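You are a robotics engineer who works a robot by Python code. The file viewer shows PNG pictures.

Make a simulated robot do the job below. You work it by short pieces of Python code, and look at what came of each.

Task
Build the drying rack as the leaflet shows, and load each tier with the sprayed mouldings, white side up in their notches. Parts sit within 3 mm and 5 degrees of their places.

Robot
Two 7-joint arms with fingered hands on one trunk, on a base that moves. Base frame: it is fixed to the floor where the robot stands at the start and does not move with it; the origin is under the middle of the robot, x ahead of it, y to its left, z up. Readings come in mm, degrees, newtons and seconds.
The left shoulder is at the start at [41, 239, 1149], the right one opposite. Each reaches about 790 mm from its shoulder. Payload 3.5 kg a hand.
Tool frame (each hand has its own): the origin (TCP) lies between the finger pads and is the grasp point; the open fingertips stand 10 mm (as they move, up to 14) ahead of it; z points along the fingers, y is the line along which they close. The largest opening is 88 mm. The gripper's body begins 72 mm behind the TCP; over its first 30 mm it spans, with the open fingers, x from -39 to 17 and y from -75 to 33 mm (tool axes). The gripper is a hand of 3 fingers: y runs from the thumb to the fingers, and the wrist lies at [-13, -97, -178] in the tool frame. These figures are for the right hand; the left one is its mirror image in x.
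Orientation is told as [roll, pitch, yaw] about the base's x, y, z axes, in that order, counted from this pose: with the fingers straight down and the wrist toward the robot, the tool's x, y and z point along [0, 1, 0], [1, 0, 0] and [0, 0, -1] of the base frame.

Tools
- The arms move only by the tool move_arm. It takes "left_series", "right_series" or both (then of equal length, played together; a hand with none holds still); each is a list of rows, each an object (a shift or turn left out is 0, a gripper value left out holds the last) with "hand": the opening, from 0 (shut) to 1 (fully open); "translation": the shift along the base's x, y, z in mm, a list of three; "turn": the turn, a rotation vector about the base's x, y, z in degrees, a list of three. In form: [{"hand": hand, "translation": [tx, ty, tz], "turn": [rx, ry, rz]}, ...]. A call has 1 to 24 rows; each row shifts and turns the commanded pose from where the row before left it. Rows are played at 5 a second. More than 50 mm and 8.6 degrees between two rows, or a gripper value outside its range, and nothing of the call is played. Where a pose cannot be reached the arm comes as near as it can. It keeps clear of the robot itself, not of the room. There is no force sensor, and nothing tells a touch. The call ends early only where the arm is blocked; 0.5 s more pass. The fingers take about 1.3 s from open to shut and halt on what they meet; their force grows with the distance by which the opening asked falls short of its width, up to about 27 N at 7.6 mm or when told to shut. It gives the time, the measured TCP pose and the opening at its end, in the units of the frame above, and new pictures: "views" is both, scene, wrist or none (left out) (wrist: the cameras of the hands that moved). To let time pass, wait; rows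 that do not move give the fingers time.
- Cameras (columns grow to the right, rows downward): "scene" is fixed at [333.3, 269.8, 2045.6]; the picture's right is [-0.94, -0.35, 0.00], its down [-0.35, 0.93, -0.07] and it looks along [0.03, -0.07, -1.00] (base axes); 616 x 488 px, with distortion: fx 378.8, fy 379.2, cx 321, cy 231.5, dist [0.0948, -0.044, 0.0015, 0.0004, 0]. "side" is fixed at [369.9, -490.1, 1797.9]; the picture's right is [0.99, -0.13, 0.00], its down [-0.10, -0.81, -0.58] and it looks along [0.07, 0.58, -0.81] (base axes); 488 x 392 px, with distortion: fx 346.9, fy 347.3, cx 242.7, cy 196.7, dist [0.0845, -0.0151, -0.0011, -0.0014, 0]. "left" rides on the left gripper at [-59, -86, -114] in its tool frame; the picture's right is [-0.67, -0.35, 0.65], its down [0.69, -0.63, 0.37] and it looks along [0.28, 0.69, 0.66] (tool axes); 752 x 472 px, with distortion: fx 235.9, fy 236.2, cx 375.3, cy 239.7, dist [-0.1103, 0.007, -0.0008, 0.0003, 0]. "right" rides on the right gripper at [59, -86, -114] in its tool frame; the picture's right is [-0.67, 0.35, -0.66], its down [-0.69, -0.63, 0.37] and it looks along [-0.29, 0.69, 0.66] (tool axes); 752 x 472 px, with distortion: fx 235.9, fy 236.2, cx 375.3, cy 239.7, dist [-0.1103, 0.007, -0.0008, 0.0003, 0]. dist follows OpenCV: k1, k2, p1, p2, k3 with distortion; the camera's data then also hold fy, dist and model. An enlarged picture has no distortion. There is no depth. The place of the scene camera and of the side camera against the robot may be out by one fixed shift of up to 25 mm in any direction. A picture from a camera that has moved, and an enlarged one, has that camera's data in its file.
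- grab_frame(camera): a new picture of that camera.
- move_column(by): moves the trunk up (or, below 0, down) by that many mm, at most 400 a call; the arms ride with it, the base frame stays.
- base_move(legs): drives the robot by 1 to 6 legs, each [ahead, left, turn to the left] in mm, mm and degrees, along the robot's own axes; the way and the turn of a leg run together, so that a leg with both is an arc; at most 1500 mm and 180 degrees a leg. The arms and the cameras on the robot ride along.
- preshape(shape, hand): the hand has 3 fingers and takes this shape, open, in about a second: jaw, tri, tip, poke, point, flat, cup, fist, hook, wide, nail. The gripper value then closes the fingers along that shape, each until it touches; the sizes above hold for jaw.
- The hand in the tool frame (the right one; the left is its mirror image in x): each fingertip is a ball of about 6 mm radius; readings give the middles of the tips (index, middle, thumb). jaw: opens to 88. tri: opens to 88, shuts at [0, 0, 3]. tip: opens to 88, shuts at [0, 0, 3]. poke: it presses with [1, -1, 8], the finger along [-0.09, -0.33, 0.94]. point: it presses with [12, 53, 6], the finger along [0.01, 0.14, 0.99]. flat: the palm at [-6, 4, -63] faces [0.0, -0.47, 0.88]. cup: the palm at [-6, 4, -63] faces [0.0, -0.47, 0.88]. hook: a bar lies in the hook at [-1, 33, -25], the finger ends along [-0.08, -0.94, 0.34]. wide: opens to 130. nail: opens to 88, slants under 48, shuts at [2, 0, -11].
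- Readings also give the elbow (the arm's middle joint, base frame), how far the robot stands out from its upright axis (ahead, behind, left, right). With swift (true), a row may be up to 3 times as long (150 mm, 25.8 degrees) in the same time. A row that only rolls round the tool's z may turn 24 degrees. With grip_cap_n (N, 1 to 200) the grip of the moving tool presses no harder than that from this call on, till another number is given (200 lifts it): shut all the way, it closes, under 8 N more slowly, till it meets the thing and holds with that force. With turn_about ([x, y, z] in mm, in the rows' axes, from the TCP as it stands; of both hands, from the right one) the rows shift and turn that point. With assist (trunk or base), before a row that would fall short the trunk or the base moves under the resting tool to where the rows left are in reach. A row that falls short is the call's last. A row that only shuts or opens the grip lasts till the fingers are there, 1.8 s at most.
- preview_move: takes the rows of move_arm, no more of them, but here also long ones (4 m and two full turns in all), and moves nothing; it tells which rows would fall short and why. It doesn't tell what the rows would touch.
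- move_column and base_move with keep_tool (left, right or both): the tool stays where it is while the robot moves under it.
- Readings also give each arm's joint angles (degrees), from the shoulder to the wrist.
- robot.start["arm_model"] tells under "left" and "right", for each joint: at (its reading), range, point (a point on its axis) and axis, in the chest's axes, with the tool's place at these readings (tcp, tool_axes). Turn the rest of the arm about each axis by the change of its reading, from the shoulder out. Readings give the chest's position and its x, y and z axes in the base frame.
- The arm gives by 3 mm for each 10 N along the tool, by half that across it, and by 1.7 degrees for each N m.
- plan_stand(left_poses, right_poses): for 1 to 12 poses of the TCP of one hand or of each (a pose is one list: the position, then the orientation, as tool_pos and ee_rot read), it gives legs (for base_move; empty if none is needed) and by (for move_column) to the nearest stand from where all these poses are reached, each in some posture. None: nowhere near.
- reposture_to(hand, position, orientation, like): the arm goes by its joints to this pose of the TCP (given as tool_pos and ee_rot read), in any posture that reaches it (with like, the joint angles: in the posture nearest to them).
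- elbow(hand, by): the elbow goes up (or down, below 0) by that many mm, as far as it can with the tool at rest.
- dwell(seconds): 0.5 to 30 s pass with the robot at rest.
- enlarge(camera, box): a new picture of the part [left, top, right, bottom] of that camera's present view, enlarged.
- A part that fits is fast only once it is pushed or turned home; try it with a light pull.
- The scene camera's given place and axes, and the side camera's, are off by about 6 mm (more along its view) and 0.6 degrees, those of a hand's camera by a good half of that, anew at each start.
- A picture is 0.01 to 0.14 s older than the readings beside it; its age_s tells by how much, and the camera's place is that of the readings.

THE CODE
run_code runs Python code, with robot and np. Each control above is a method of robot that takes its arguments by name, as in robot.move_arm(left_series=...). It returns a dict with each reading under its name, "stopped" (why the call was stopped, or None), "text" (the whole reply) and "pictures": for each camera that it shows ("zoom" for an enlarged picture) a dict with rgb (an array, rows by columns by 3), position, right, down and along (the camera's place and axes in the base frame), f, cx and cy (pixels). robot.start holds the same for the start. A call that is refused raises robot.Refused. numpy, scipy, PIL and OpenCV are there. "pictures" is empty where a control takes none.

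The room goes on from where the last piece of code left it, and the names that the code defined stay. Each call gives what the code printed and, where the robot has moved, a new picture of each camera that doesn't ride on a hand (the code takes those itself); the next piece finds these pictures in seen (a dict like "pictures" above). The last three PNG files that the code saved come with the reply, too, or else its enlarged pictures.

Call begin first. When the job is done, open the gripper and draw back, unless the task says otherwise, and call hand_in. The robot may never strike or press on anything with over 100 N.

Request:
begin()

```text
The code runs in /workdir/runs/start0.
time_s: 0.0
left_tool_pos: [319.4, 461.1, 1066.4]
left_ee_rot: [0.0, 0.0, 0.0]
left_gripper_width: 87.4
left_shape: jaw
left_fingertips: [[-4.5, 48.8, 2.0], [8.9, 50.2, 2.6], [0.5, -50.2, 1.3]]
left_joint angles: [-36.3, 75.4, 67.3, 128.0, 116.7, -93.2, 46.0]
left_elbow: [-32.7, 532.7, 1126.2]
right_tool_pos: [342.4, 23.6, 1087.4]
right_ee_rot: [0.1, 0.0, 0.0]
right_gripper_width: 87.6
right_shape: jaw
right_fingertips: [[5.6, 49.1, 2.0], [-8.7, 49.2, 2.3], [-0.4, -50.3, 0.8]]
right_joint angles: [123.6, 38.0, -75.5, 127.9, -134.4, 114.3, -100.8]
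right_elbow: [334.0, -260.9, 1320.5]
trunk travel left (down, up): [-225.0, 230.0]
robot x, y, heading: [2.0, 2.1, 0.1]
stands out: [412.0, 230.0, 593.0, 319.0]
chest position: [14.5, 2.3, 1148.7]
chest axes: [[0.9899, -0.0002, -0.1416], [0.0, 1.0, -0.0017], [0.1416, 0.0017, 0.9899]]
at 0 s; pictures: scene, side
```

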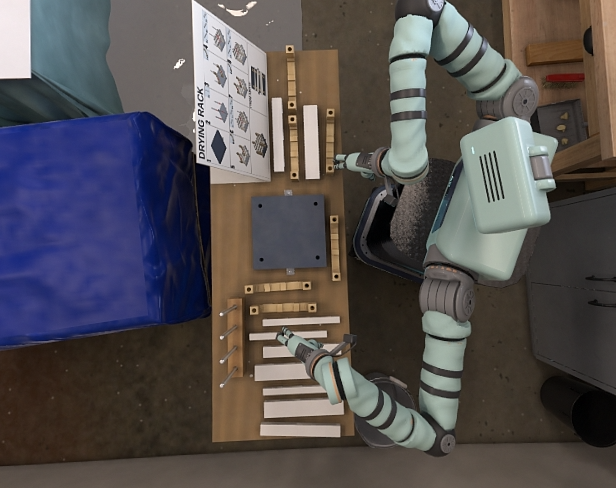

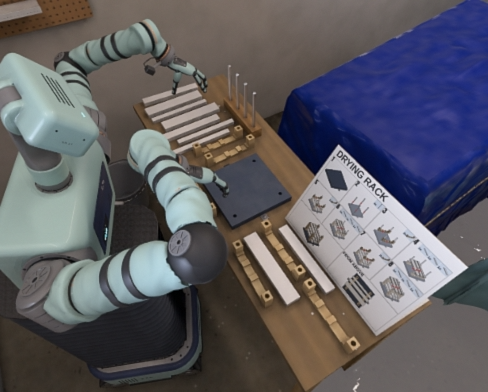

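```python
from PIL import Image
import cv2
print(robot.start.keys())
def save(p,name):
    Image.fromarray(p['rgb']).save(name)
r=robot.enlarge(camera='side',box=[280,135,480,345]); save(r['pictures']['zoom'],'a.png'); print(r['pictures']['zoom']['rgb'].shape)
r=robot.enlarge(camera='scene',box=[180,0,290,190]); save(r['pictures']['zoom'],'b.png'); print({k:v for k,v in r['pictures']['zoom'].items() if k!='rgb'})
print(robot.start['arm_model'])
```

```text
dict_keys(['stopped', 'text', 'time_s', 'left_tool_pos', 'left_ee_rot', 'left_gripper_width', 'left_shape', 'left_fingertips', 'left_joint angles', 'left_elbow', 'right_tool_pos', 'right_ee_rot', 'right_gripper_width', 'right_shape', 'right_fingertips', 'right_joint angles', 'right_elbow', 'trunk travel left (down, up)', 'robot x, y, heading', 'stands out', 'chest position', 'chest axes', 'pictures', 'arm_model'])
(392, 488, 3)
{'position': array([ 333.3,  269.8, 2045.6]), 'right': array([-0.9352, -0.3542,  0.    ]), 'down': array([-0.3533,  0.9326, -0.0742]), 'along': array([ 0.0263, -0.0693, -0.9972]), 'f': 1001.8, 'cx': 532.1, 'cy': 596.2, 'age_s': 0.039}
{'left': {'at': [-36.34, 75.43, 67.29, 127.98, 116.71, -93.23, 46.02], 'range': [[-66.0, 170.0], [-23.0, 147.0], [-147.0, 147.0], [2.0, 144.0], [-164.0, 164.0], [-164.0, 164.0], [-172.0, 172.0]], 'point': [[37.7, 171.1, 1.3], [25.9, 237.3, 5.0], [-2.3, 322.0, -8.7], [-45.6, 529.6, -25.6], [34.5, 529.1, 27.2], [190.4, 469.6, 126.8], [229.5, 469.7, 88.0]], 'axis': [[0.0008, -0.9548, -0.2971], [0.8065, 0.1763, -0.5643], [0.3118, -0.9378, 0.1527], [0.5502, 0.0471, -0.8337], [-0.8025, 0.306, -0.5122], [-0.7942, -0.6008, -0.0912], [-0.7095, -0.0016, 0.7047]], 'slides': [False, False, False, False, False, False, False], 'tcp': [311.7, 457.3, -35.5], 'tool_axes': [[0.0003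, 1.0, 0.0026], [0.9898, -0.0007, 0.1425], [0.1425, 0.0026, -0.9898]]}, 'right': {'at': [123.59, 37.97, -75.5, 127.91, -134.43, 114.29, -100.76], 'range': [[-66.0, 170.0], [-23.0, 147.0], [-147.0, 147.0], [2.0, 144.0], [-164.0, 164.0], [-164.0, 164.0], [-172.0, 172.0]], 'point': [[37.8, -175.0, 0.7], [54.3, -233.3, 30.2], [124.6, -250.2, 84.4], [292.8, -261.2, 214.2], [280.0, -166.6, 204.5], [209.7, 6.4, 150.5], [248.7, 6.5, 111.7]], 'axis': [[-0.0003, -0.9558, 0.2939], [0.5548, -0.2447, -0.7952], [0.7777, -0.1869, 0.6002], [-0.6111, -0.0013, 0.7915], [-0.3617, 0.8899, -0.2778], [-0.2459, 0.1639, -0.9554], [0.7087, 0.0023, -0.7055]], 'slides': [False, False, False, False, False, False, False], 'tcp': [330.8, 19.6, -11.8], 'tool_axes': [[-0.0008, 1.0, 0.0025], [0.99, 0.0004, 0.1414], [0.1414, 0.0026, -0.99]]}}
at 0 s; pictures: a.png, b.png
```

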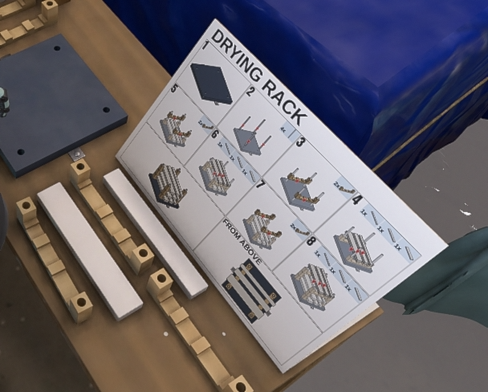

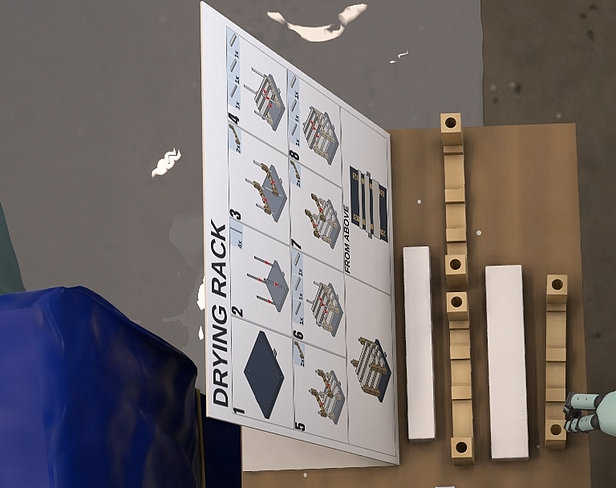

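```python
def zoom(cam,box,name=None):
    r=robot.enlarge(camera=cam,box=[int(b) for b in box]); p=r['pictures']['zoom']
    if name: save(p,name)
    return p
zoom('side',[335,150,415,215],'a.png')
zoom('side',[365,200,445,265],'b.png')
zoom('side',[345,255,425,320],'c.png')
```

```text
at 0 s; pictures: a.png, b.png, c.png
```

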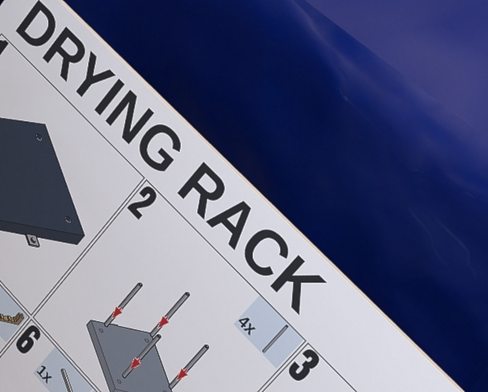

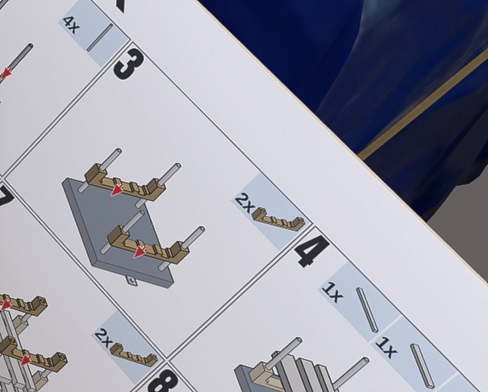

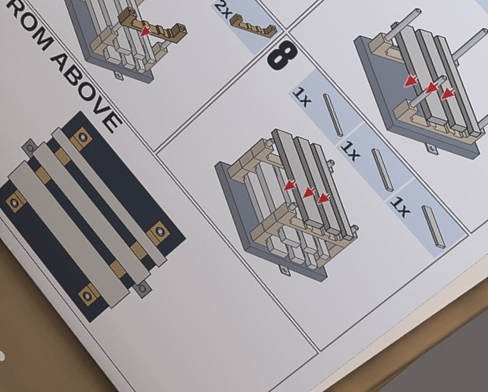

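```python
CAM={'scene':dict(fx=378.8,fy=379.2,cx=321,cy=231.5,dist=[0.0948,-0.044,0.0015,0.0004,0]),
'side':dict(fx=346.9,fy=347.3,cx=242.7,cy=196.7,dist=[0.0845,-0.0151,-0.0011,-0.0014,0]),
'left':dict(fx=235.9,fy=236.2,cx=375.3,cy=239.7,dist=[-0.1103,0.007,-0.0008,0.0003,0]),
'right':dict(fx=235.9,fy=236.2,cx=375.3,cy=239.7,dist=[-0.1103,0.007,-0.0008,0.0003,0])}
for k,v in robot.start['pictures'].items(): print(k,{a:b for a,b in v.items() if a!='rgb'})
p=zoom('side',[345,255,425,320]); print({a:b for a,b in p.items() if a!='rgb'})
def Rm(p): return np.array([p['right'],p['down'],p['along']],float)
def proj(p,X):
    X=np.atleast_2d(np.array(X,float)); c=(X-np.array(p['position']))@Rm(p).T
    x=c[:,0]/c[:,2]; y=c[:,1]/c[:,2]
    if p.get('dist') is not None:
        k1,k2,p1,p2,k3=p['dist']; r2=x*x+y*y; k=1+k1*r2+k2*r2*r2+k3*r2**3
        x,y=x*k+2*p1*x*y+p2*(r2+2*x*x), y*k+p1*(r2+2*y*y)+2*p2*x*y
    return np.stack([p['f']*x+p['cx'],p.get('fy',p['f'])*y+p['cy']],1)
def ray(p,uv):
    uv=np.atleast_2d(np.array(uv,float))
    x=(uv[:,0]-p['cx'])/p['f']; y=(uv[:,1]-p['cy'])/p.get('fy',p['f'])
    if p.get('dist') is not None:
        k1,k2,p1,p2,k3=p['dist']; x0,y0=x.copy(),y.copy()
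        for i in range(60):
            r2=x*x+y*y; k=1+k1*r2+k2*r2*r2+k3*r2**3
            x,y=(x0-2*p1*x*y-p2*(r2+2*x*x))/k,(y0-p1*(r2+2*y*y)-2*p2*x*y)/k
    d=np.stack([x,y,np.ones_like(x)],1)@Rm(p)
    return d/np.linalg.norm(d,axis=1,keepdims=True)
def onz(p,uv,z):
    d=ray(p,uv); o=np.array(p['position'],float)
    return o+d*((z-o[2])/d[:,2])[:,None]
def tri(obs):
    A=np.zeros((3,3));b=np.zeros(3);L=[]
    for p,uv in obs:
        d=ray(p,uv)[0];o=np.array(p['position'],float);M=np.eye(3)-np.outer(d,d);A+=M;b+=M@o;L.append((M,o))
    X=np.linalg.solve(A,b)
    return X,[float(np.linalg.norm(M@(X-o))) for M,o in L]
S0=robot.start['pictures']['scene'];D0=robot.start['pictures']['side']
for n,a,b in [('leaf TL',(196,165),(337,145)),('leaf TR',(193,0),(467,268)),('BL',(271,181),(286,219)),('BR',(267,52),(377,335)),('plate FL',(253,269),(256,154)),('plate FR',(252,196),(291,196)),('plate NR',(324,196),(232,227))]:
    print(n,tri([(S0,a),(D0,b)]))
```

```text
scene {'position': array([ 333.3,  269.8, 2045.6]), 'right': array([-0.9352, -0.3542,  0.    ]), 'down': array([-0.3533,  0.9326, -0.0742]), 'along': array([ 0.0263, -0.0693, -0.9972]), 'f': 378.8, 'cx': 321.0, 'cy': 231.5, 'fy': 379.2, 'dist': array([ 0.0948, -0.044 ,  0.0015,  0.0004,  0.    ]), 'model': 'radial', 'age_s': 0.039}
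right {'position': array([ 257.4,   81.6, 1201.6]), 'right': array([ 0.3499, -0.6685,  0.6563]), 'down': array([-0.6298, -0.6865, -0.3635]), 'along': array([ 0.6934, -0.2862, -0.6612]), 'f': 235.9, 'cx': 375.3, 'cy': 239.7, 'fy': 236.2, 'dist': array([-0.1103,  0.007 , -0.0008,  0.0003,  0.    ]), 'model': 'radial', 'age_s': 0.039}
left {'position': array([ 235.1,  402.7, 1178.5]), 'right': array([-0.3494, -0.6694, -0.6556]), 'down': array([-0.6279,  0.6867, -0.3664]), 'along': array([ 0.6954,  0.2837, -0.6602]), 'f': 235.9, 'cx': 375.3, 'cy': 239.7, 'fy': 236.2, 'dist': array([-0.1103,  0.007 , -0.0008,  0.0003,  0.    ]), 'model': 'radial', 'age_s': 0.031}
side {'position': array([ 369.9, -490.1, 1797.9]), 'right': array([ 0.992 , -0.1264,  0.    ]), 'down': array([-0.1028, -0.8073, -0.5812]), 'along': array([ 0.0734,  0.5765, -0.8138]), 'f': 346.9, 'cx': 242.7, 'cy': 196.7, 'fy': 347.3, 'dist': array([ 0.0845, -0.0151, -0.0011, -0.0014,  0.    ]), 'model': 'radial', 'age_s': 0.041}
{'position': array([ 369.9, -490.1, 1797.9]), 'right': array([ 0.992 , -0.1264,  0.    ]), 'down': array([-0.1028, -0.8073, -0.5812]), 'along': array([ 0.0734,  0.5765, -0.8138]), 'f': 2115.5, 'cx': -608.2, 'cy': -348.5, 'age_s': 0.041}
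leaf TL (array([ 717.47336953,  156.92383342, 1085.65316966]), [0.9991884112629801, 0.9991884112631256])
leaf TR (array([ 877.27458529, -235.88662808, 1094.40551543]), [2.914093902145654, 2.9140939021456016])
BL (array([581.00912364,  88.83003895, 828.95995174]), [5.64474035999457, 5.644740359994521])
BR (array([ 738.25544214, -295.15809821,  848.84198013]), [4.875038710581945, 4.875038710582026])
plate FL (array([526.45169851, 372.60949283, 842.51996141]), [2.9851328782242503, 2.9851328782240985])
plate FR (array([611.73773983, 159.04077843, 856.21816926]), [3.2335675285571717, 3.2335675285571837])
plate NR (array([402.06217805,  75.59236734, 838.58296589]), [5.418978554071923, 5.4189785540717725])
at 0 s; pictures: 007_zoom.png
```

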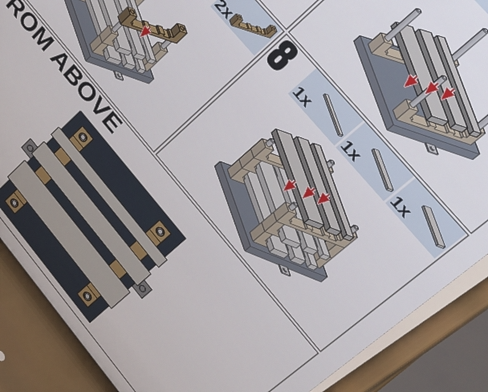

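```python
def warp(p,O,U,V,W,H):
    gx,gy=np.meshgrid(np.arange(W),np.arange(H))
    X=O+gx.reshape(-1,1)*U+gy.reshape(-1,1)*V
    uv=proj(p,X).astype(np.float32)
    z=(X-np.array(p['position']))@np.array(p['along'])
    h,w=p['rgb'].shape[:2]
    m=(uv[:,0]>2)&(uv[:,0]<w-3)&(uv[:,1]>2)&(uv[:,1]<h-3)&(z>0)
    im=cv2.remap(p['rgb'],uv[:,0].reshape(H,W),uv[:,1].reshape(H,W),cv2.INTER_CUBIC)
    return im,m.reshape(H,W)
def mosaic(ps,O,U,V,W,H):
    out=np.zeros((H,W,3),np.uint8)
    for p in ps:
        im,m=warp(p,O,U,V,W,H); out[m]=im[m]
    return out
ps=[]
for x in (280,345,405):
    for y in (140,190,240,285):
        ps.append(zoom('side',[x,y,x+80,y+64]))
TL=np.array([717.5,157,1085.6]);TR=np.array([877.3,-235.9,1094.4]);BL=np.array([581,88.8,829.])
U=(TR-TL)/1500; V=(BL-TL)/1050
im=mosaic(ps,TL-20*U-20*V,U,V,1560,1100)
Image.fromarray(im).save('a.png')
leaf=im
```

```text
at 0 s; pictures: a.png
```

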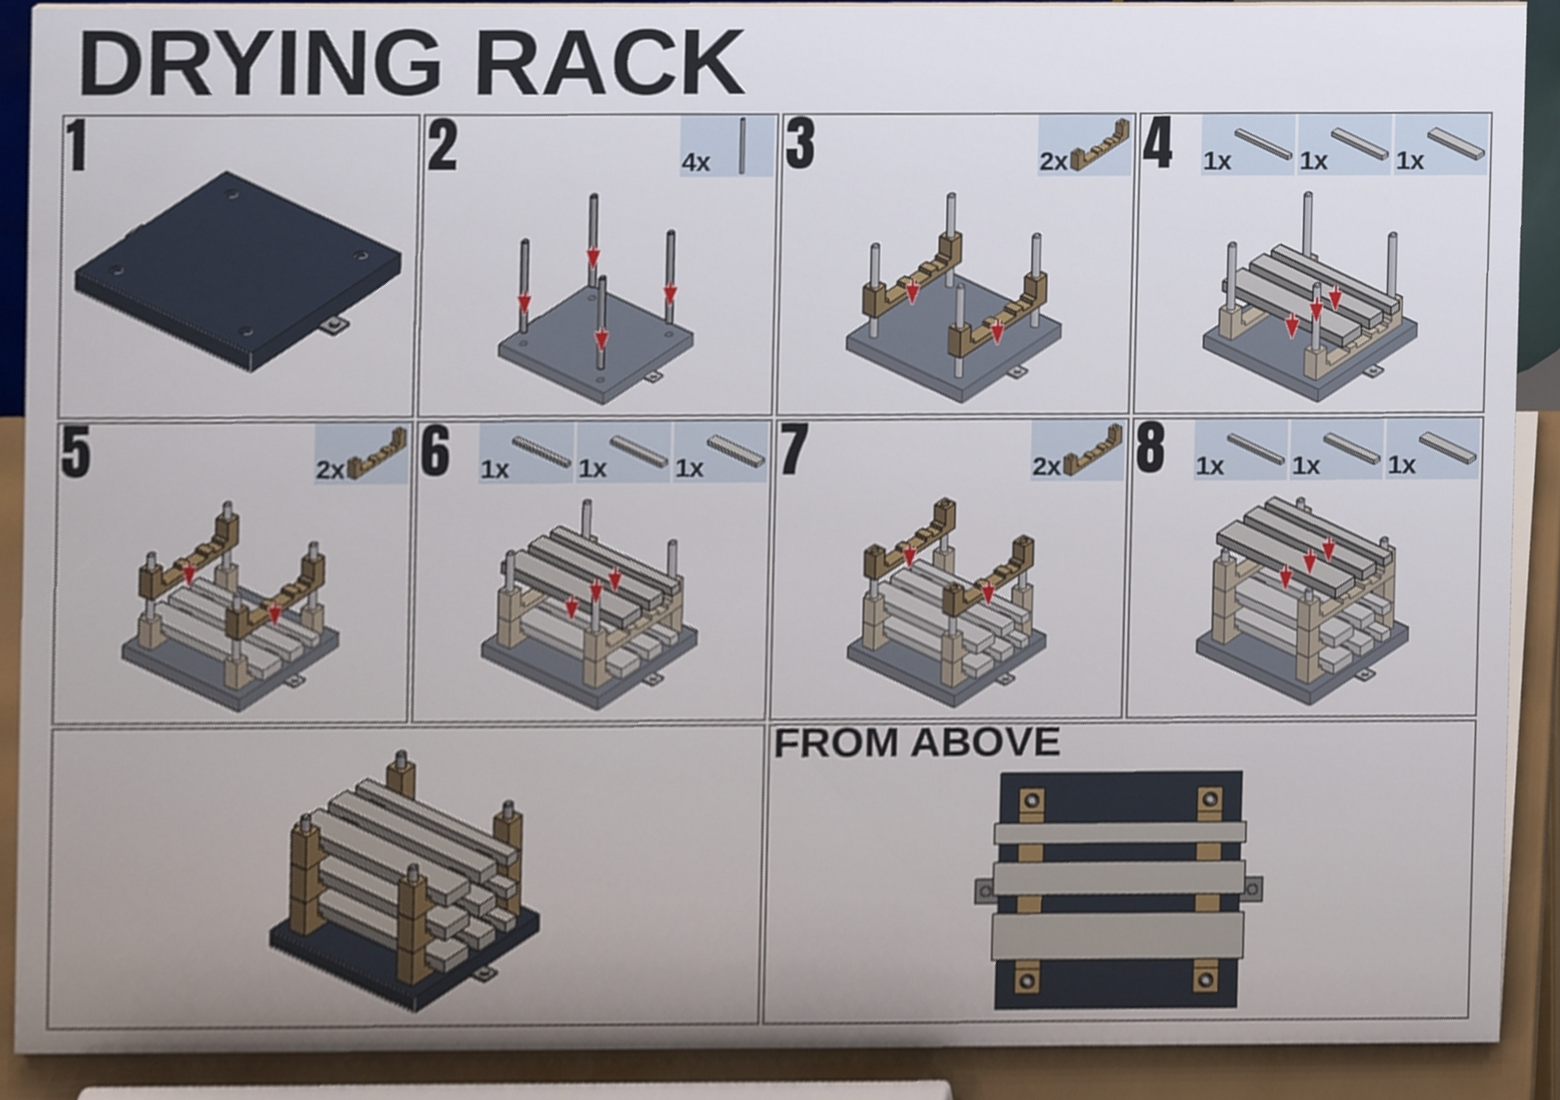

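```python
Image.fromarray(leaf[720:1030,930:1300]).resize((1110,930),Image.LANCZOS).save('c.png')
def scene_tiles(box,step=(92,72),size=(102,81)):
    ps=[]
    for x in range(box[0],box[2],step[0]):
        for y in range(box[1],box[3],step[1]):
            x0=min(x,616-size[0]);y0=min(y,488-size[1])
            ps.append(zoom('scene',[x0,y0,x0+size[0],y0+size[1]]))
    return ps
T0=scene_tiles([200,35,370,450])
# table axes
a=onz(S0,[(213,441),(355,436),(338,50),(267,52)],825);print(a)
ex=a[0]-a[1];ex/=np.linalg.norm(ex);ey=a[1]-a[2];ey/=np.linalg.norm(ey);print(ex,ey,np.degrees(np.arctan2(ex[1],ex[0])),np.degrees(np.arctan2(-ey[0],ey[1])))
th=np.radians(22.5);EX=np.array([np.cos(th),np.sin(th),0]);EY=np.array([-np.sin(th),np.cos(th),0]);EZ=np.array([0,0,1.])
C=np.array([465,228,840.])
s=0.5
im=mosaic(T0,C+EY*680+EX*270,-EY*s,-EX*s,1360,1000);Image.fromarray(im).save('a.png')
im=mosaic(T0,C+EY*40+EX*270,-EY*s,-EX*s,1360,1000);Image.fromarray(im).save('b.png')
```

```text
[[ 446.2774787   891.90226222  825.        ]
 [  49.15254279  729.20330718  825.        ]
 [ 525.38307278 -394.67930131  825.        ]
 [ 741.10194042 -305.18431605  825.        ]]
[0.92535187 0.37910937 0.        ] [-0.39015534  0.92074905  0.        ] 22.278525659289926 22.964165744973926
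at 0 s; pictures: c.png, a.png, b.png
```

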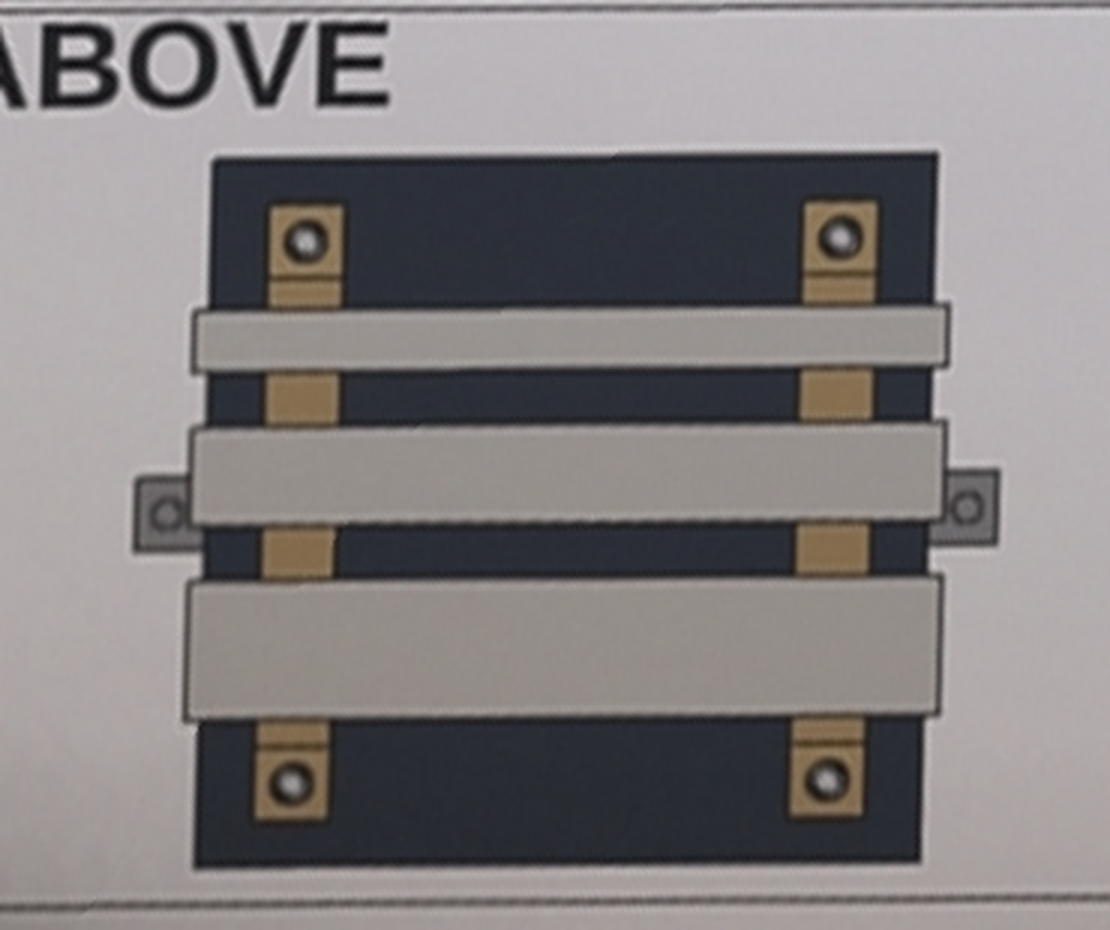

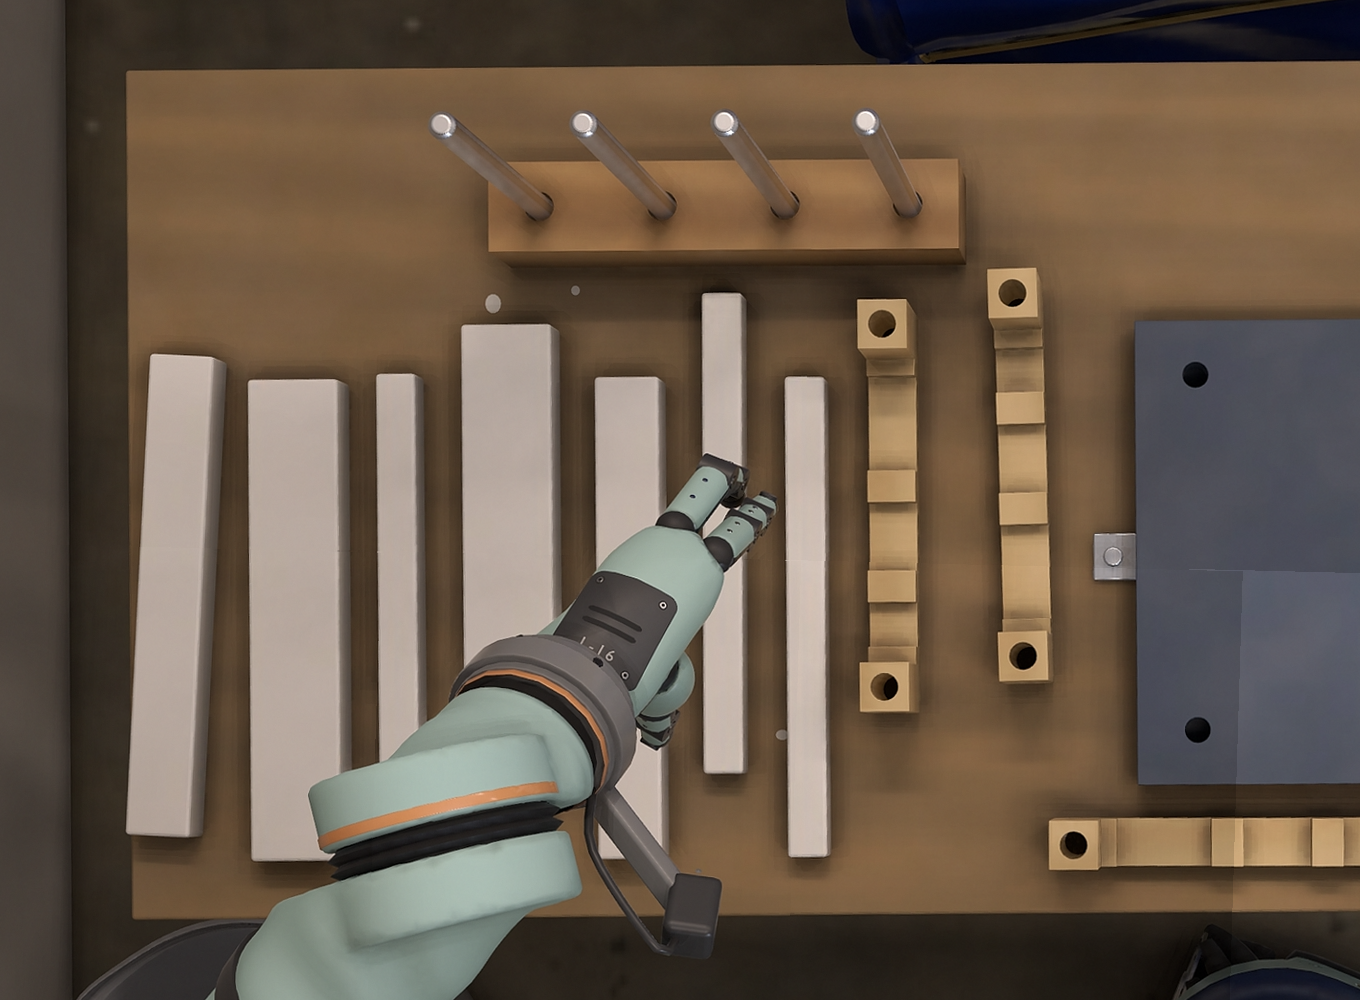

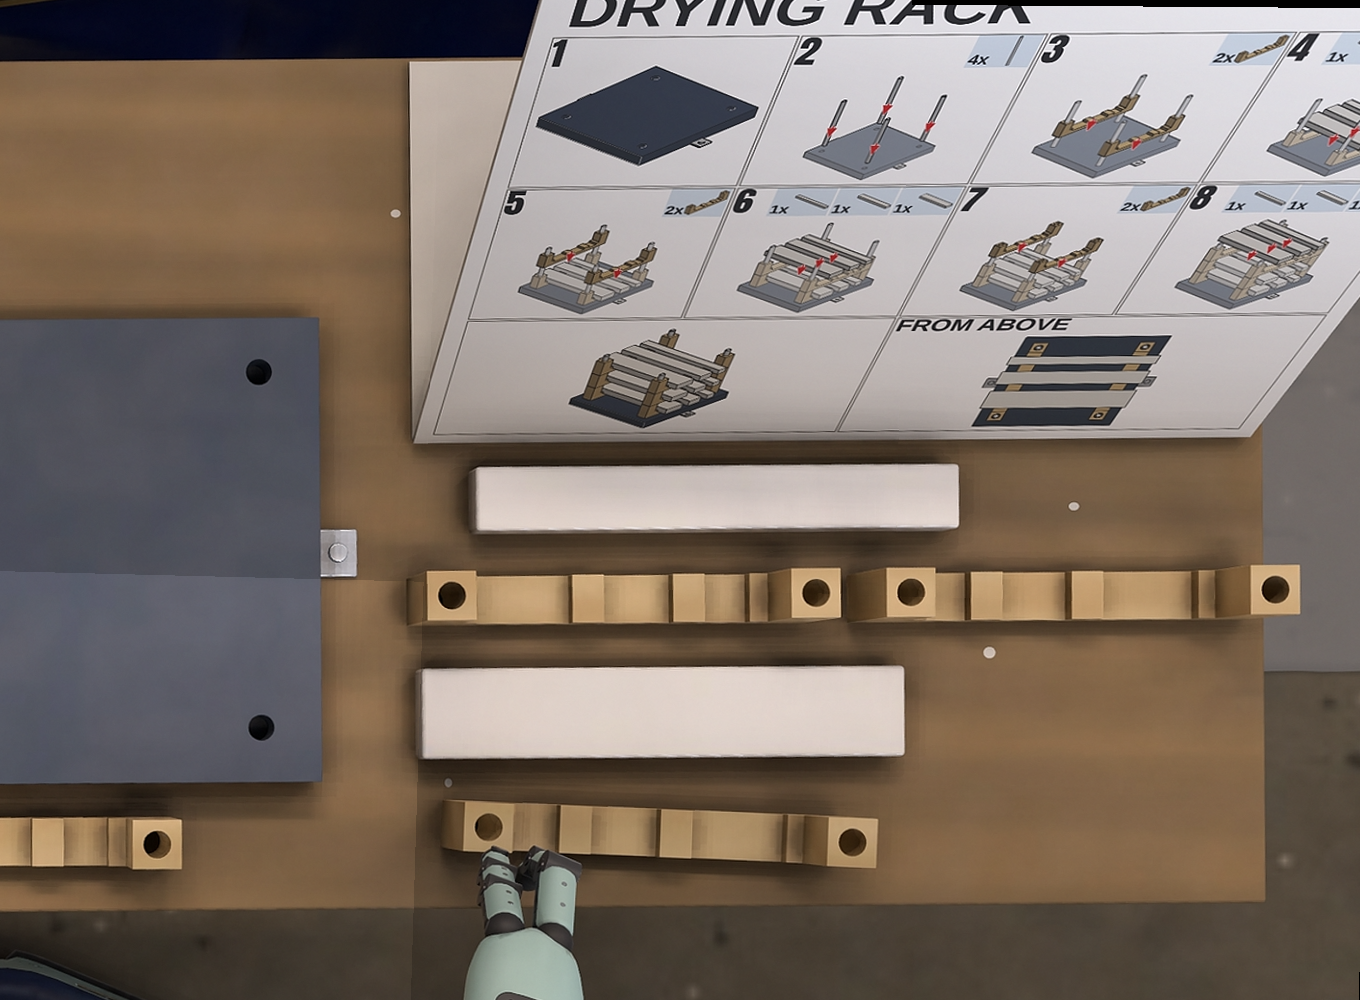

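```python
import time
save(robot.start['pictures']['left'],'a.png');save(robot.start['pictures']['right'],'b.png')
p1=zoom('side',[130,40,230,120]);p2=zoom('side',[195,50,285,150]);p3=zoom('side',[180,125,270,200]);p4=zoom('side',[225,215,315,310])
def grid(ims,cols=2,name='g.png'):
    ims=[i['rgb'] if isinstance(i,dict) else i for i in ims]
    h=max(i.shape[0] for i in ims);w=max(i.shape[1] for i in ims)
    rows=(len(ims)+cols-1)//cols
    out=np.zeros((rows*h,cols*w,3),np.uint8)
    for k,i in enumerate(ims): out[(k//cols)*h:(k//cols)*h+i.shape[0],(k%cols)*w:(k%cols)*w+i.shape[1]]=i
    Image.fromarray(out).save(name)
grid([p1,p2,p3,p4],2,'c.png')
```

```text
at 0 s; pictures: a.png, b.png, c.png
```

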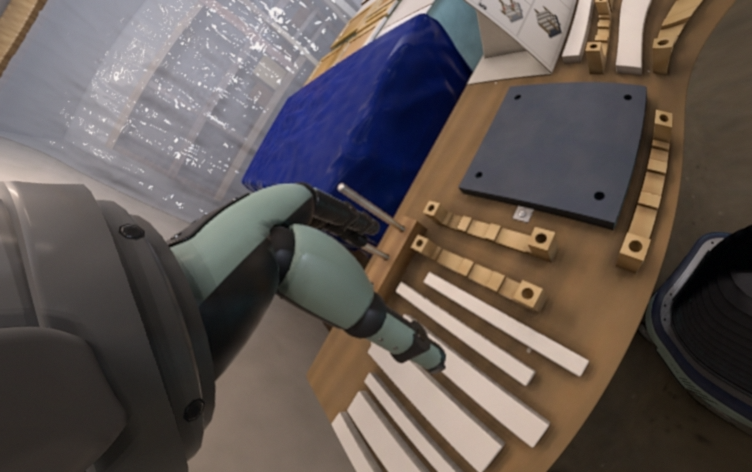

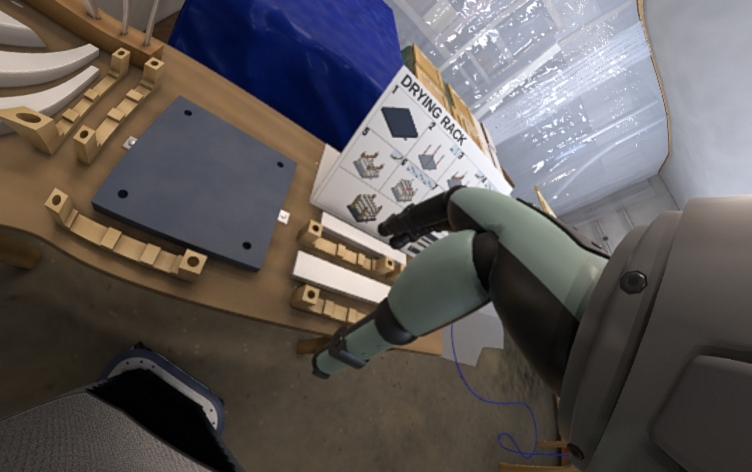

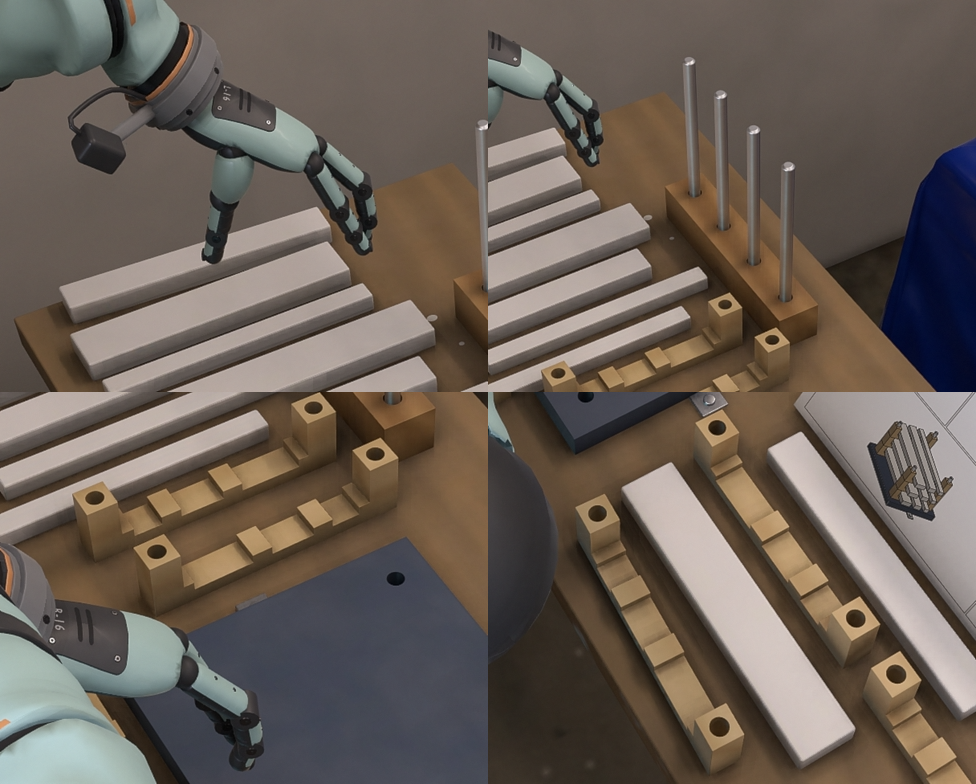

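```python
from scipy.spatial.transform import Rotation as Rot
np.set_printoptions(precision=2,suppress=True,linewidth=160)
RT=np.array([EX,EY,EZ]).T; C0=np.array([465,228,0.])
def toT(X): return (np.array(X,float)-C0)@RT
def frT(X): return np.array(X,float)@RT.T+C0
print('robot',toT([0,0,0]))
print('base corners',toT(onz(S0,[(354,240),(358,260),(380,186),(415,283)],150)))
print('bucket',toT(onz(S0,[(382,374),(382,446),(355,410),(412,410)],280)))
print('wall',toT(onz(S0,[(300,455),(500,446)],0)))
print('bench',toT(onz(S0,[(505,20),(530,190),(550,190),(532,345),(545,230)],900)),toT(onz(S0,[(532,345),(530,215)],0)))
p=zoom('scene',[330,160,480,300]);p2=zoom('side',[60,240,330,392]);grid([p,p2],2,'a.png')
print(robot.start['text'][:1500])
```

```text
robot [-516.86  -32.7     0.  ]
base corners [[-273.7    -4.18  150.  ]
 [-289.79   95.95  150.  ]
 [-414.52 -272.71  150.  ]
 [-565.3   216.38  150.  ]]
bucket [[-363.12  604.98  280.  ]
 [-347.06  903.29  280.  ]
 [-235.81  753.58  280.  ]
 [-486.92  758.57  280.  ]]
wall [[  30.59 1063.25   -0.  ]
 [-973.67 1039.43    0.  ]]
bench [[-688.85 -625.83  900.  ]
 [-735.19 -101.48  900.  ]
 [-792.33  -99.37  900.  ]
 [-705.55  349.23  900.  ]
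 [-769.62   19.18  900.  ]] [[-1176.81   553.66     0.  ]
 [-1220.8   -117.51    -0.  ]]
time_s: 0.0
left_tool_pos: [319.4, 461.1, 1066.4]
left_ee_rot: [0.0, 0.0, 0.0]
left_gripper_width: 87.4
left_shape: jaw
left_fingertips: [[-4.5, 48.8, 2.0], [8.9, 50.2, 2.6], [0.5, -50.2, 1.3]]
left_joint angles: [-36.3, 75.4, 67.3, 128.0, 116.7, -93.2, 46.0]
left_elbow: [-32.7, 532.7, 1126.2]
right_tool_pos: [342.4, 23.6, 1087.4]
right_ee_rot: [0.1, 0.0, 0.0]
right_gripper_width: 87.6
right_shape: jaw
right_fingertips: [[5.6, 49.1, 2.0], [-8.7, 49.2, 2.3], [-0.4, -50.3, 0.8]]
right_joint angles: [123.6, 38.0, -75.5, 127.9, -134.4, 114.3, -100.8]
right_elbow: [334.0, -260.9, 1320.5]
trunk travel left (down, up): [-225.0, 230.0]
robot x, y, heading: [2.0, 2.1, 0.1]
stands out: [412.0, 230.0, 593.0, 319.0]
chest position: [14.5, 2.3, 1148.7]
chest axes: [[0.9899, -0.0002, -0.1416], [0.0, 1.0, -0.0017], [0.1416, 0.0017, 0.9899]]
at 0 s; pictures: a.png
```

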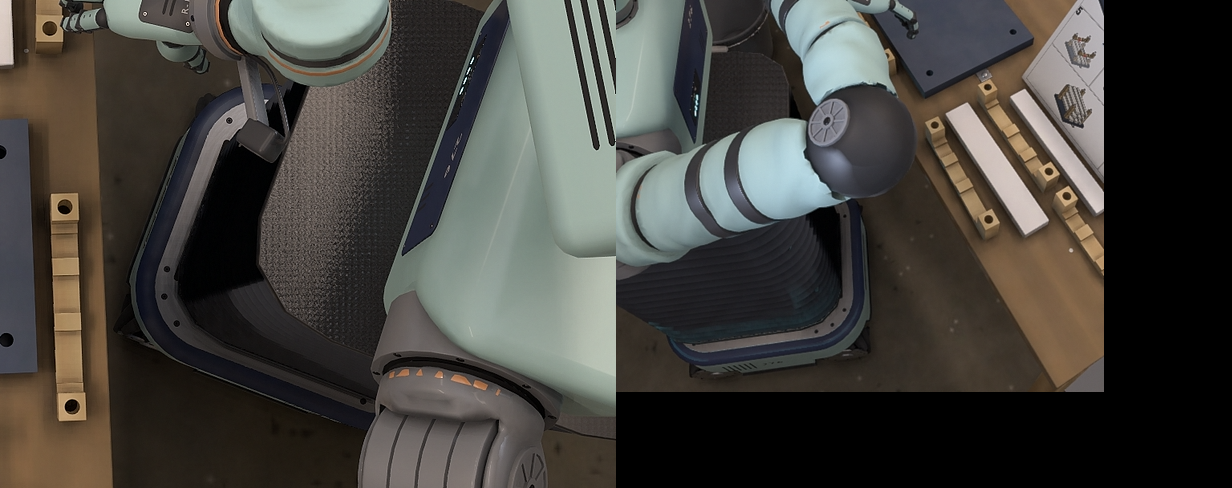

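```python
R0=np.array([[0,1,0],[1,0,0],[0,0,-1.]]).T
def rpy2R(e): return Rot.from_euler('xyz',e,degrees=True).as_matrix()@R0
def R2rpy(R): return Rot.from_matrix(R@R0.T).as_euler('xyz',degrees=True)
ST={'r':robot.start}
def upd(r):
    ST['r']=r
    if r.get('stopped'): print('STOPPED:',r['stopped'])
    return r
def pose(h,r=None):
    r=r or ST['r']; return np.array(r[h+'_tool_pos'],float),rpy2R(r[h+'_ee_rot'])
r=upd(robot.base_move(legs=[[29,46,0],[0,0,22.4]]))
print(r['text'])
for i in range(2):
  for h in ('left','right'):
    g=robot.grab_frame(camera=h); p=g['pictures'][h]
    print(g.keys() if i==0 and h=='left' else '')
    P,R=pose(h); print(h,(np.array(p['position'])-P)@R, Rm(p)@R)
```

```text
time_s: 2.4
left_tool_pos: [151.0, 593.0, 1065.4]
left_ee_rot: [-0.1, 0.1, 22.1]
left_gripper_width: 87.5
left_shape: jaw
left_fingertips: [[-4.5, 48.8, 2.0], [8.9, 50.2, 2.6], [0.5, -50.2, 1.3]]
left_joint angles: [-36.4, 75.5, 67.3, 127.9, 116.8, -93.3, 46.0]
left_elbow: [-201.1, 524.9, 1128.9]
right_tool_pos: [336.5, 196.8, 1087.7]
right_ee_rot: [-0.1, 0.1, 22.2]
right_gripper_width: 87.7
right_shape: jaw
right_fingertips: [[5.6, 49.1, 2.0], [-8.7, 49.2, 2.3], [-0.4, -50.3, 0.8]]
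right_joint angles: [123.6, 38.0, -75.5, 127.8, -134.4, 114.3, -100.8]
right_elbow: [435.0, -67.0, 1317.5]
trunk travel left (down, up): [-225.0, 230.0]
robot x, y, heading: [28.0, 46.4, 22.3]
stands out: [412.0, 258.0, 593.0, 319.0]
chest position: [40.4, 52.6, 1149.1]
chest axes: [[0.9168, 0.3736, -0.1412], [-0.3776, 0.926, -0.0013], [0.1302, 0.0545, 0.99]]
dict_keys(['stopped', 'text', 'taken', 'pictures'])
left [ -59.25  -86.02 -113.05] [[-0.67 -0.35  0.66]
 [ 0.68 -0.63  0.37]
 [ 0.29  0.69  0.66]]

right [  56.96  -85.74 -113.45] [[-0.67  0.35 -0.65]
 [-0.69 -0.63  0.37]
 [-0.28  0.69  0.66]]

left [ -59.25  -86.02 -113.05] [[-0.67 -0.35  0.66]
 [ 0.68 -0.63  0.37]
 [ 0.29  0.69  0.66]]

right [  56.96  -85.74 -113.45] [[-0.67  0.35 -0.65]
 [-0.69 -0.63  0.37]
 [-0.28  0.69  0.66]]
at 2 s; pictures: scene, side
```

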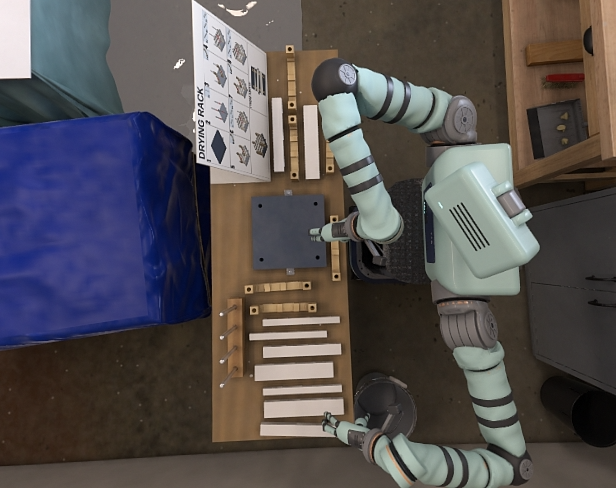

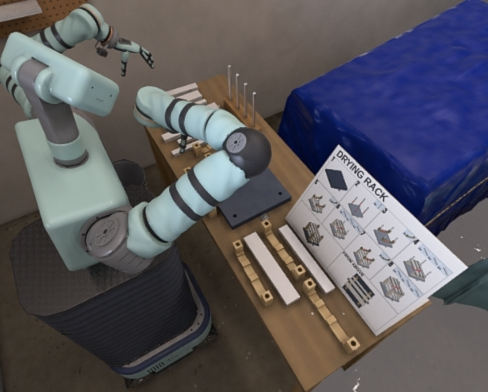

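```python
def RT_(yaw=0,pitch=0,roll=0): return rpy2R([roll,pitch,yaw])   # tool axes in table frame
def poseT(h,r=None):
    P,R=pose(h,r); return toT(P),RT.T@R
CMD={}
def sync(h=None):
    for k in ([h] if h else ['left','right']): CMD[k]=poseT(k)
sync()
def mkrows(P0,Ra,P1,Rb,step=40,astep=7.5,n=None,hand=None):
    d=np.array(P1,float)-P0; rv=Rot.from_matrix(Rb@Ra.T).as_rotvec(degrees=True)
    if n is None: n=max(1,int(np.ceil(np.linalg.norm(d)/step-1e-6)),int(np.ceil(np.linalg.norm(rv)/astep-1e-6)))
    row={'translation':(RT@d/n).tolist(),'turn':(RT@rv/n).tolist()}
    if hand is not None: row['hand']=float(hand)
    return [dict(row) for i in range(n)]
def prev(h,way):
    P,R=CMD[h];rows=[]
    for P1,R1 in way:
        rows+=mkrows(P,R,P1,R1,n=1);P,R=np.array(P1,float),R1
    return robot.preview_move(**{h+'_series':rows})
r=prev('left',[([-100,300,1100],RT_(0)),([165,222,1100],RT_(0)),([165,222,985],RT_(0))]);print(r)
r=prev('left',[([-100,300,1100],RT_(-45)),([165,410,1100],RT_(-45)),([165,410,985],RT_(-45))]);print(r['text'])
r=prev('left',[([-100,300,1100],RT_(-45)),([89,-89,1100],RT_(-45)),([89,-89,985],RT_(-45))]);print(r['text'])
r=prev('left',[([-100,400,1050],RT_(-90)),([-35,590,950],RT_(-90)),([-35,590,830],RT_(-90))]);print(r['text'])
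r=prev('right',[([-100,-200,1100],RT_(0)),([-20,-420,950],RT_(0)),([-20,-420,830],RT_(0))]);print(r['text'])
```

```text
{'stopped': None, 'text': 'every row is in reach\nleft fingertips at the last pose, as now bent (base frame): [[579.0, 509.0, 985.0], [575.0, 523.0, 984.0], [486.0, 476.0, 986.0]]', 'every row is in reach': '', 'left fingertips at the last pose, as now bent (base frame)': [[579.0, 509.0, 985.0], [575.0, 523.0, 984.0], [486.0, 476.0, 986.0]], 'pictures': {}}
every row is in reach
left fingertips at the last pose, as now bent (base frame): [[503.0, 645.0, 985.0], [509.0, 658.0, 984.0], [414.0, 688.0, 986.0]]
every row is in reach
left fingertips at the last pose, as now bent (base frame): [[624.0, 155.0, 985.0], [630.0, 168.0, 984.0], [534.0, 198.0, 986.0]]
left hand would fall short: row 1, 2, 3 (row 1: joint 5 at its end (1 is at the shoulder); short by 3.0 mm and 4.0 degrees; the last pose is in reach with the trunk moved by -50.0 mm; with assist the robot looks for a place from which the rows are in reach)
left fingertips at the last pose, as now bent (base frame): [[220.0, 711.0, 830.0], [234.0, 716.0, 829.0], [187.0, 805.0, 831.0]]
every row is in reach
right fingertips at the last pose, as now bent (base frame): [[650.0, -146.0, 829.0], [657.0, -159.0, 828.0], [561.0, -189.0, 830.0]]
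at 2 s; pictures: scene, side
```

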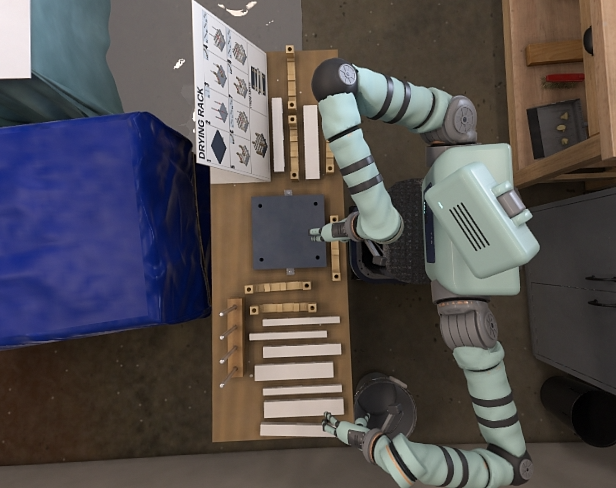

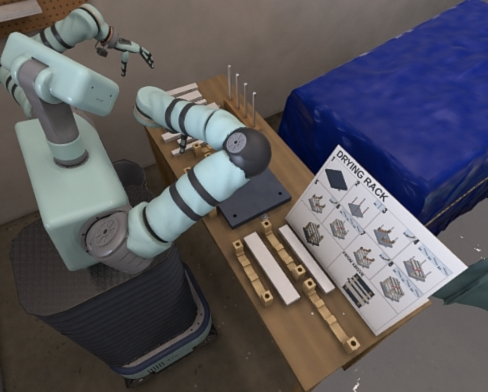

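```python
from scipy.optimize import least_squares
AM=robot.start['arm_model']
def fkc(h,q):
    m=AM[h];R=np.eye(3);t=np.zeros(3);pts=[]
    for i in range(7):
        a=np.array(m['axis'][i]);a=a/np.linalg.norm(a);p=np.array(m['point'][i])
        pts.append(R@p+t)
        Ri=Rot.from_rotvec(a*np.radians(q[i]-m['at'][i])).as_matrix()
        t=R@(p-Ri@p)+t;R=R@Ri
    return R@np.array(m['tcp'])+t,R@np.array(m['tool_axes']).T,np.array(pts)
def chestT(r=None):
    r=r or ST['r'];return toT(r['chest position']),RT.T@np.array(r['chest axes']).T
def fk(h,q,ch=None):
    c,A=ch or chestT();P,R,pts=fkc(h,q);return A@P+c,A@R,pts@A.T+c
for h in ('left','right'):
    P,R,pts=fk(h,ST['r'][h+'_joint angles']);print(P,poseT(h)[0]);print(pts)
def ik(h,P,R,q0,ch=None,w=0.02):
    rg=np.array(AM[h]['range']);mid=rg.mean(1);hw=(rg[:,1]-rg[:,0])/2
    def f(q):
        p,r,_=fk(h,q,ch)
        return np.r_[p-P,3*Rot.from_matrix(r@R.T).as_rotvec(degrees=True),w*20*((q-mid)/hw)**5]
    s=least_squares(f,np.clip(q0,rg[:,0]+1,rg[:,1]-1),bounds=(rg[:,0],rg[:,1]),max_nfev=60)
    return s.x,np.linalg.norm(s.fun[:6]),np.min(np.minimum(s.x-rg[:,0],rg[:,1]-s.x))
rng=np.random.default_rng(0)
def iks(h,P,R,n=14,ch=None):
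    rg=np.array(AM[h]['range']);out=[]
    for i in range(n):
        q,e,m=ik(h,np.array(P,float),R,rng.uniform(rg[:,0],rg[:,1]),ch)
        if e<1 and not any(np.abs(q-o[0]).max()<25 for o in out): out.append((q,m))
    return out
t=time.time()
for P,y in [([-35,590,830],-90),([-35,280,830],-90),([0,0,880],0),([0,89,860],-90),([0,89,1050],-90),([165,222,985],-30),([30,240,830],90)]:
    print(P,y)
    for q,m in iks('left',P,RT_(y)): print('   ',q.round(),round(m),'elbow',fk('left',q)[2][3].round())
print(time.time()-t)
```

```text
[-153.44  456.18 1069.24] [-150.42  457.38 1065.4 ]
[[-420.95  171.33 1144.84]
 [-431.76  237.59 1150.1 ]
 [-461.12  322.47 1140.52]
 [-505.13  530.34 1129.89]
 [-418.34  529.47 1170.76]
 [-250.15  469.23 1247.24]
 [-217.02  469.09 1203.24]]
[-132.97   18.17 1091.03] [-130.66   20.35 1087.7 ]
[[-422.85 -174.78 1144.68]
 [-402.67 -233.16 1171.64]
 [-325.54 -250.47 1215.41]
 [-140.8  -262.46 1320.23]
 [-154.12 -167.75 1312.42]
 [-230.01    5.83 1268.84]
 [-196.89    5.65 1224.92]]
[-35, 590, 830] -90
[-35, 280, 830] -90
    [  99.   -5.  130.   97.  -25. -130. -120.] 17 elbow [-116.  131. 1123.]
    [  25.   38.    1.   96.  120. -125.  -25.] 39 elbow [-296.  412.  927.]
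    [ 76.  79. -96.  98. -56.  51.  80.] 46 elbow [-235.  488. 1167.]
    [ 28.  20.  18.  96. 163. 164.  29.] 0 elbow [-281.  333.  890.]
    [ 98.  -6. 128.  97.  61. 132. -34.] 17 elbow [-118.  129. 1117.]
    [ 109.   66. -147.   97. -162.  -41. -115.] 0 elbow [-178.  423. 1245.]
    [ 43.  73. -48.  97. -88.  71.  89.] 47 elbow [-272.  499. 1080.]
    [  27.   53.  -15.   96. -121.  102.   82.] 43 elbow [-295.  462.  979.]
[0, 0, 880] 0
    [  49.   14.  -43.  108.   56. -131.  106.] 33 elbow [-193.  253.  934.]
    [  78.   33.  -76.  109.   72. -108.  128.] 35 elbow [-114.  299. 1080.]
    [ 103.   33. -102.  109. -154.   84.  -91.] 10 elbow [ -99.  265. 1196.]
    [  56.   20.  -51.  108.  152.  127. -156.] 12 elbow [-167.  276.  966.]
[0, 89, 860] -90
    [ 39.  -3.   8.  96. 150. 155.  48.] 9 elbow [-238.  200.  899.]
    [ 83.  56. -89.  97. 127. -46. -36.] 37 elbow [-147.  400. 1143.]
    [ 79.  56. -83.  97. -82.  50. 121.] 47 elbow [-151.  404. 1128.]
    [120. -23. 147.  96.  78. 108.   2.] 0 elbow [-177.   25. 1181.]
    [ 118.   40. -142.   96. -145.  -29. -110.] 5 elbow [-120.  292. 1269.]
    [  42.   26.  -20.   96.  104. -111.  -10.] 48 elbow [-213.  330.  935.]
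[0, 89, 1050] -90
    [  71.   48.  -34.  100.  131. -103.    5.] 33 elbow [-146.  388. 1098.]
    [142. -19. 142. 100.  51. 129.   2.] 4 elbow [-214.   17. 1282.]
    [ 81.  58. -52. 100. -95.  86. 124.] 44 elbow [-153.  410. 1157.]
    [ 143.   49. -145.  100. -156.  -48.  -78.] 2 elbow [-197.  307. 1383.]
    [105.  65. -87. 101. -66.  63. 120.] 43 elbow [-169.  407. 1253.]
[165, 222, 985] -30
    [  60.   37.  -12.   78.   83. -102.   26.] 60 elbow [-155.  360. 1030.]
    [ 69.  -2.  42.  79. 130. 128.  90.] 21 elbow [-138.  183. 1014.]
    [  68.   53.  -38.   79. -132.   81.  160.] 12 elbow [-161.  409. 1094.]
    [ 122.   55. -136.   79.  -39.   25.  155.] 11 elbow [-156.  356. 1297.]
[30, 240, 830] 90
    [  40.  -14.   13.   90.   -2. -143.  129.] 9 elbow [-251.  147.  905.]
    [  92.   46. -105.   91. -139.  111.  -58.] 25 elbow [-117.  345. 1162.]
    [  97.   45. -112.   91.  114. -104. -169.] 3 elbow [-113.  333. 1179.]
    [  40.  -16.   15.   90.   66.  139. -162.] 7 elbow [-252.  139.  907.]
    [  76.   47.  -81.   91.  112. -135. -158.] 14 elbow [-136.  370. 1095.]
    [  63.   43.  -61.   91.  155.  161. -108.] 3 elbow [-157.  370. 1037.]
47.80419945716858
at 2 s; pictures: none, as the robot has not moved
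```

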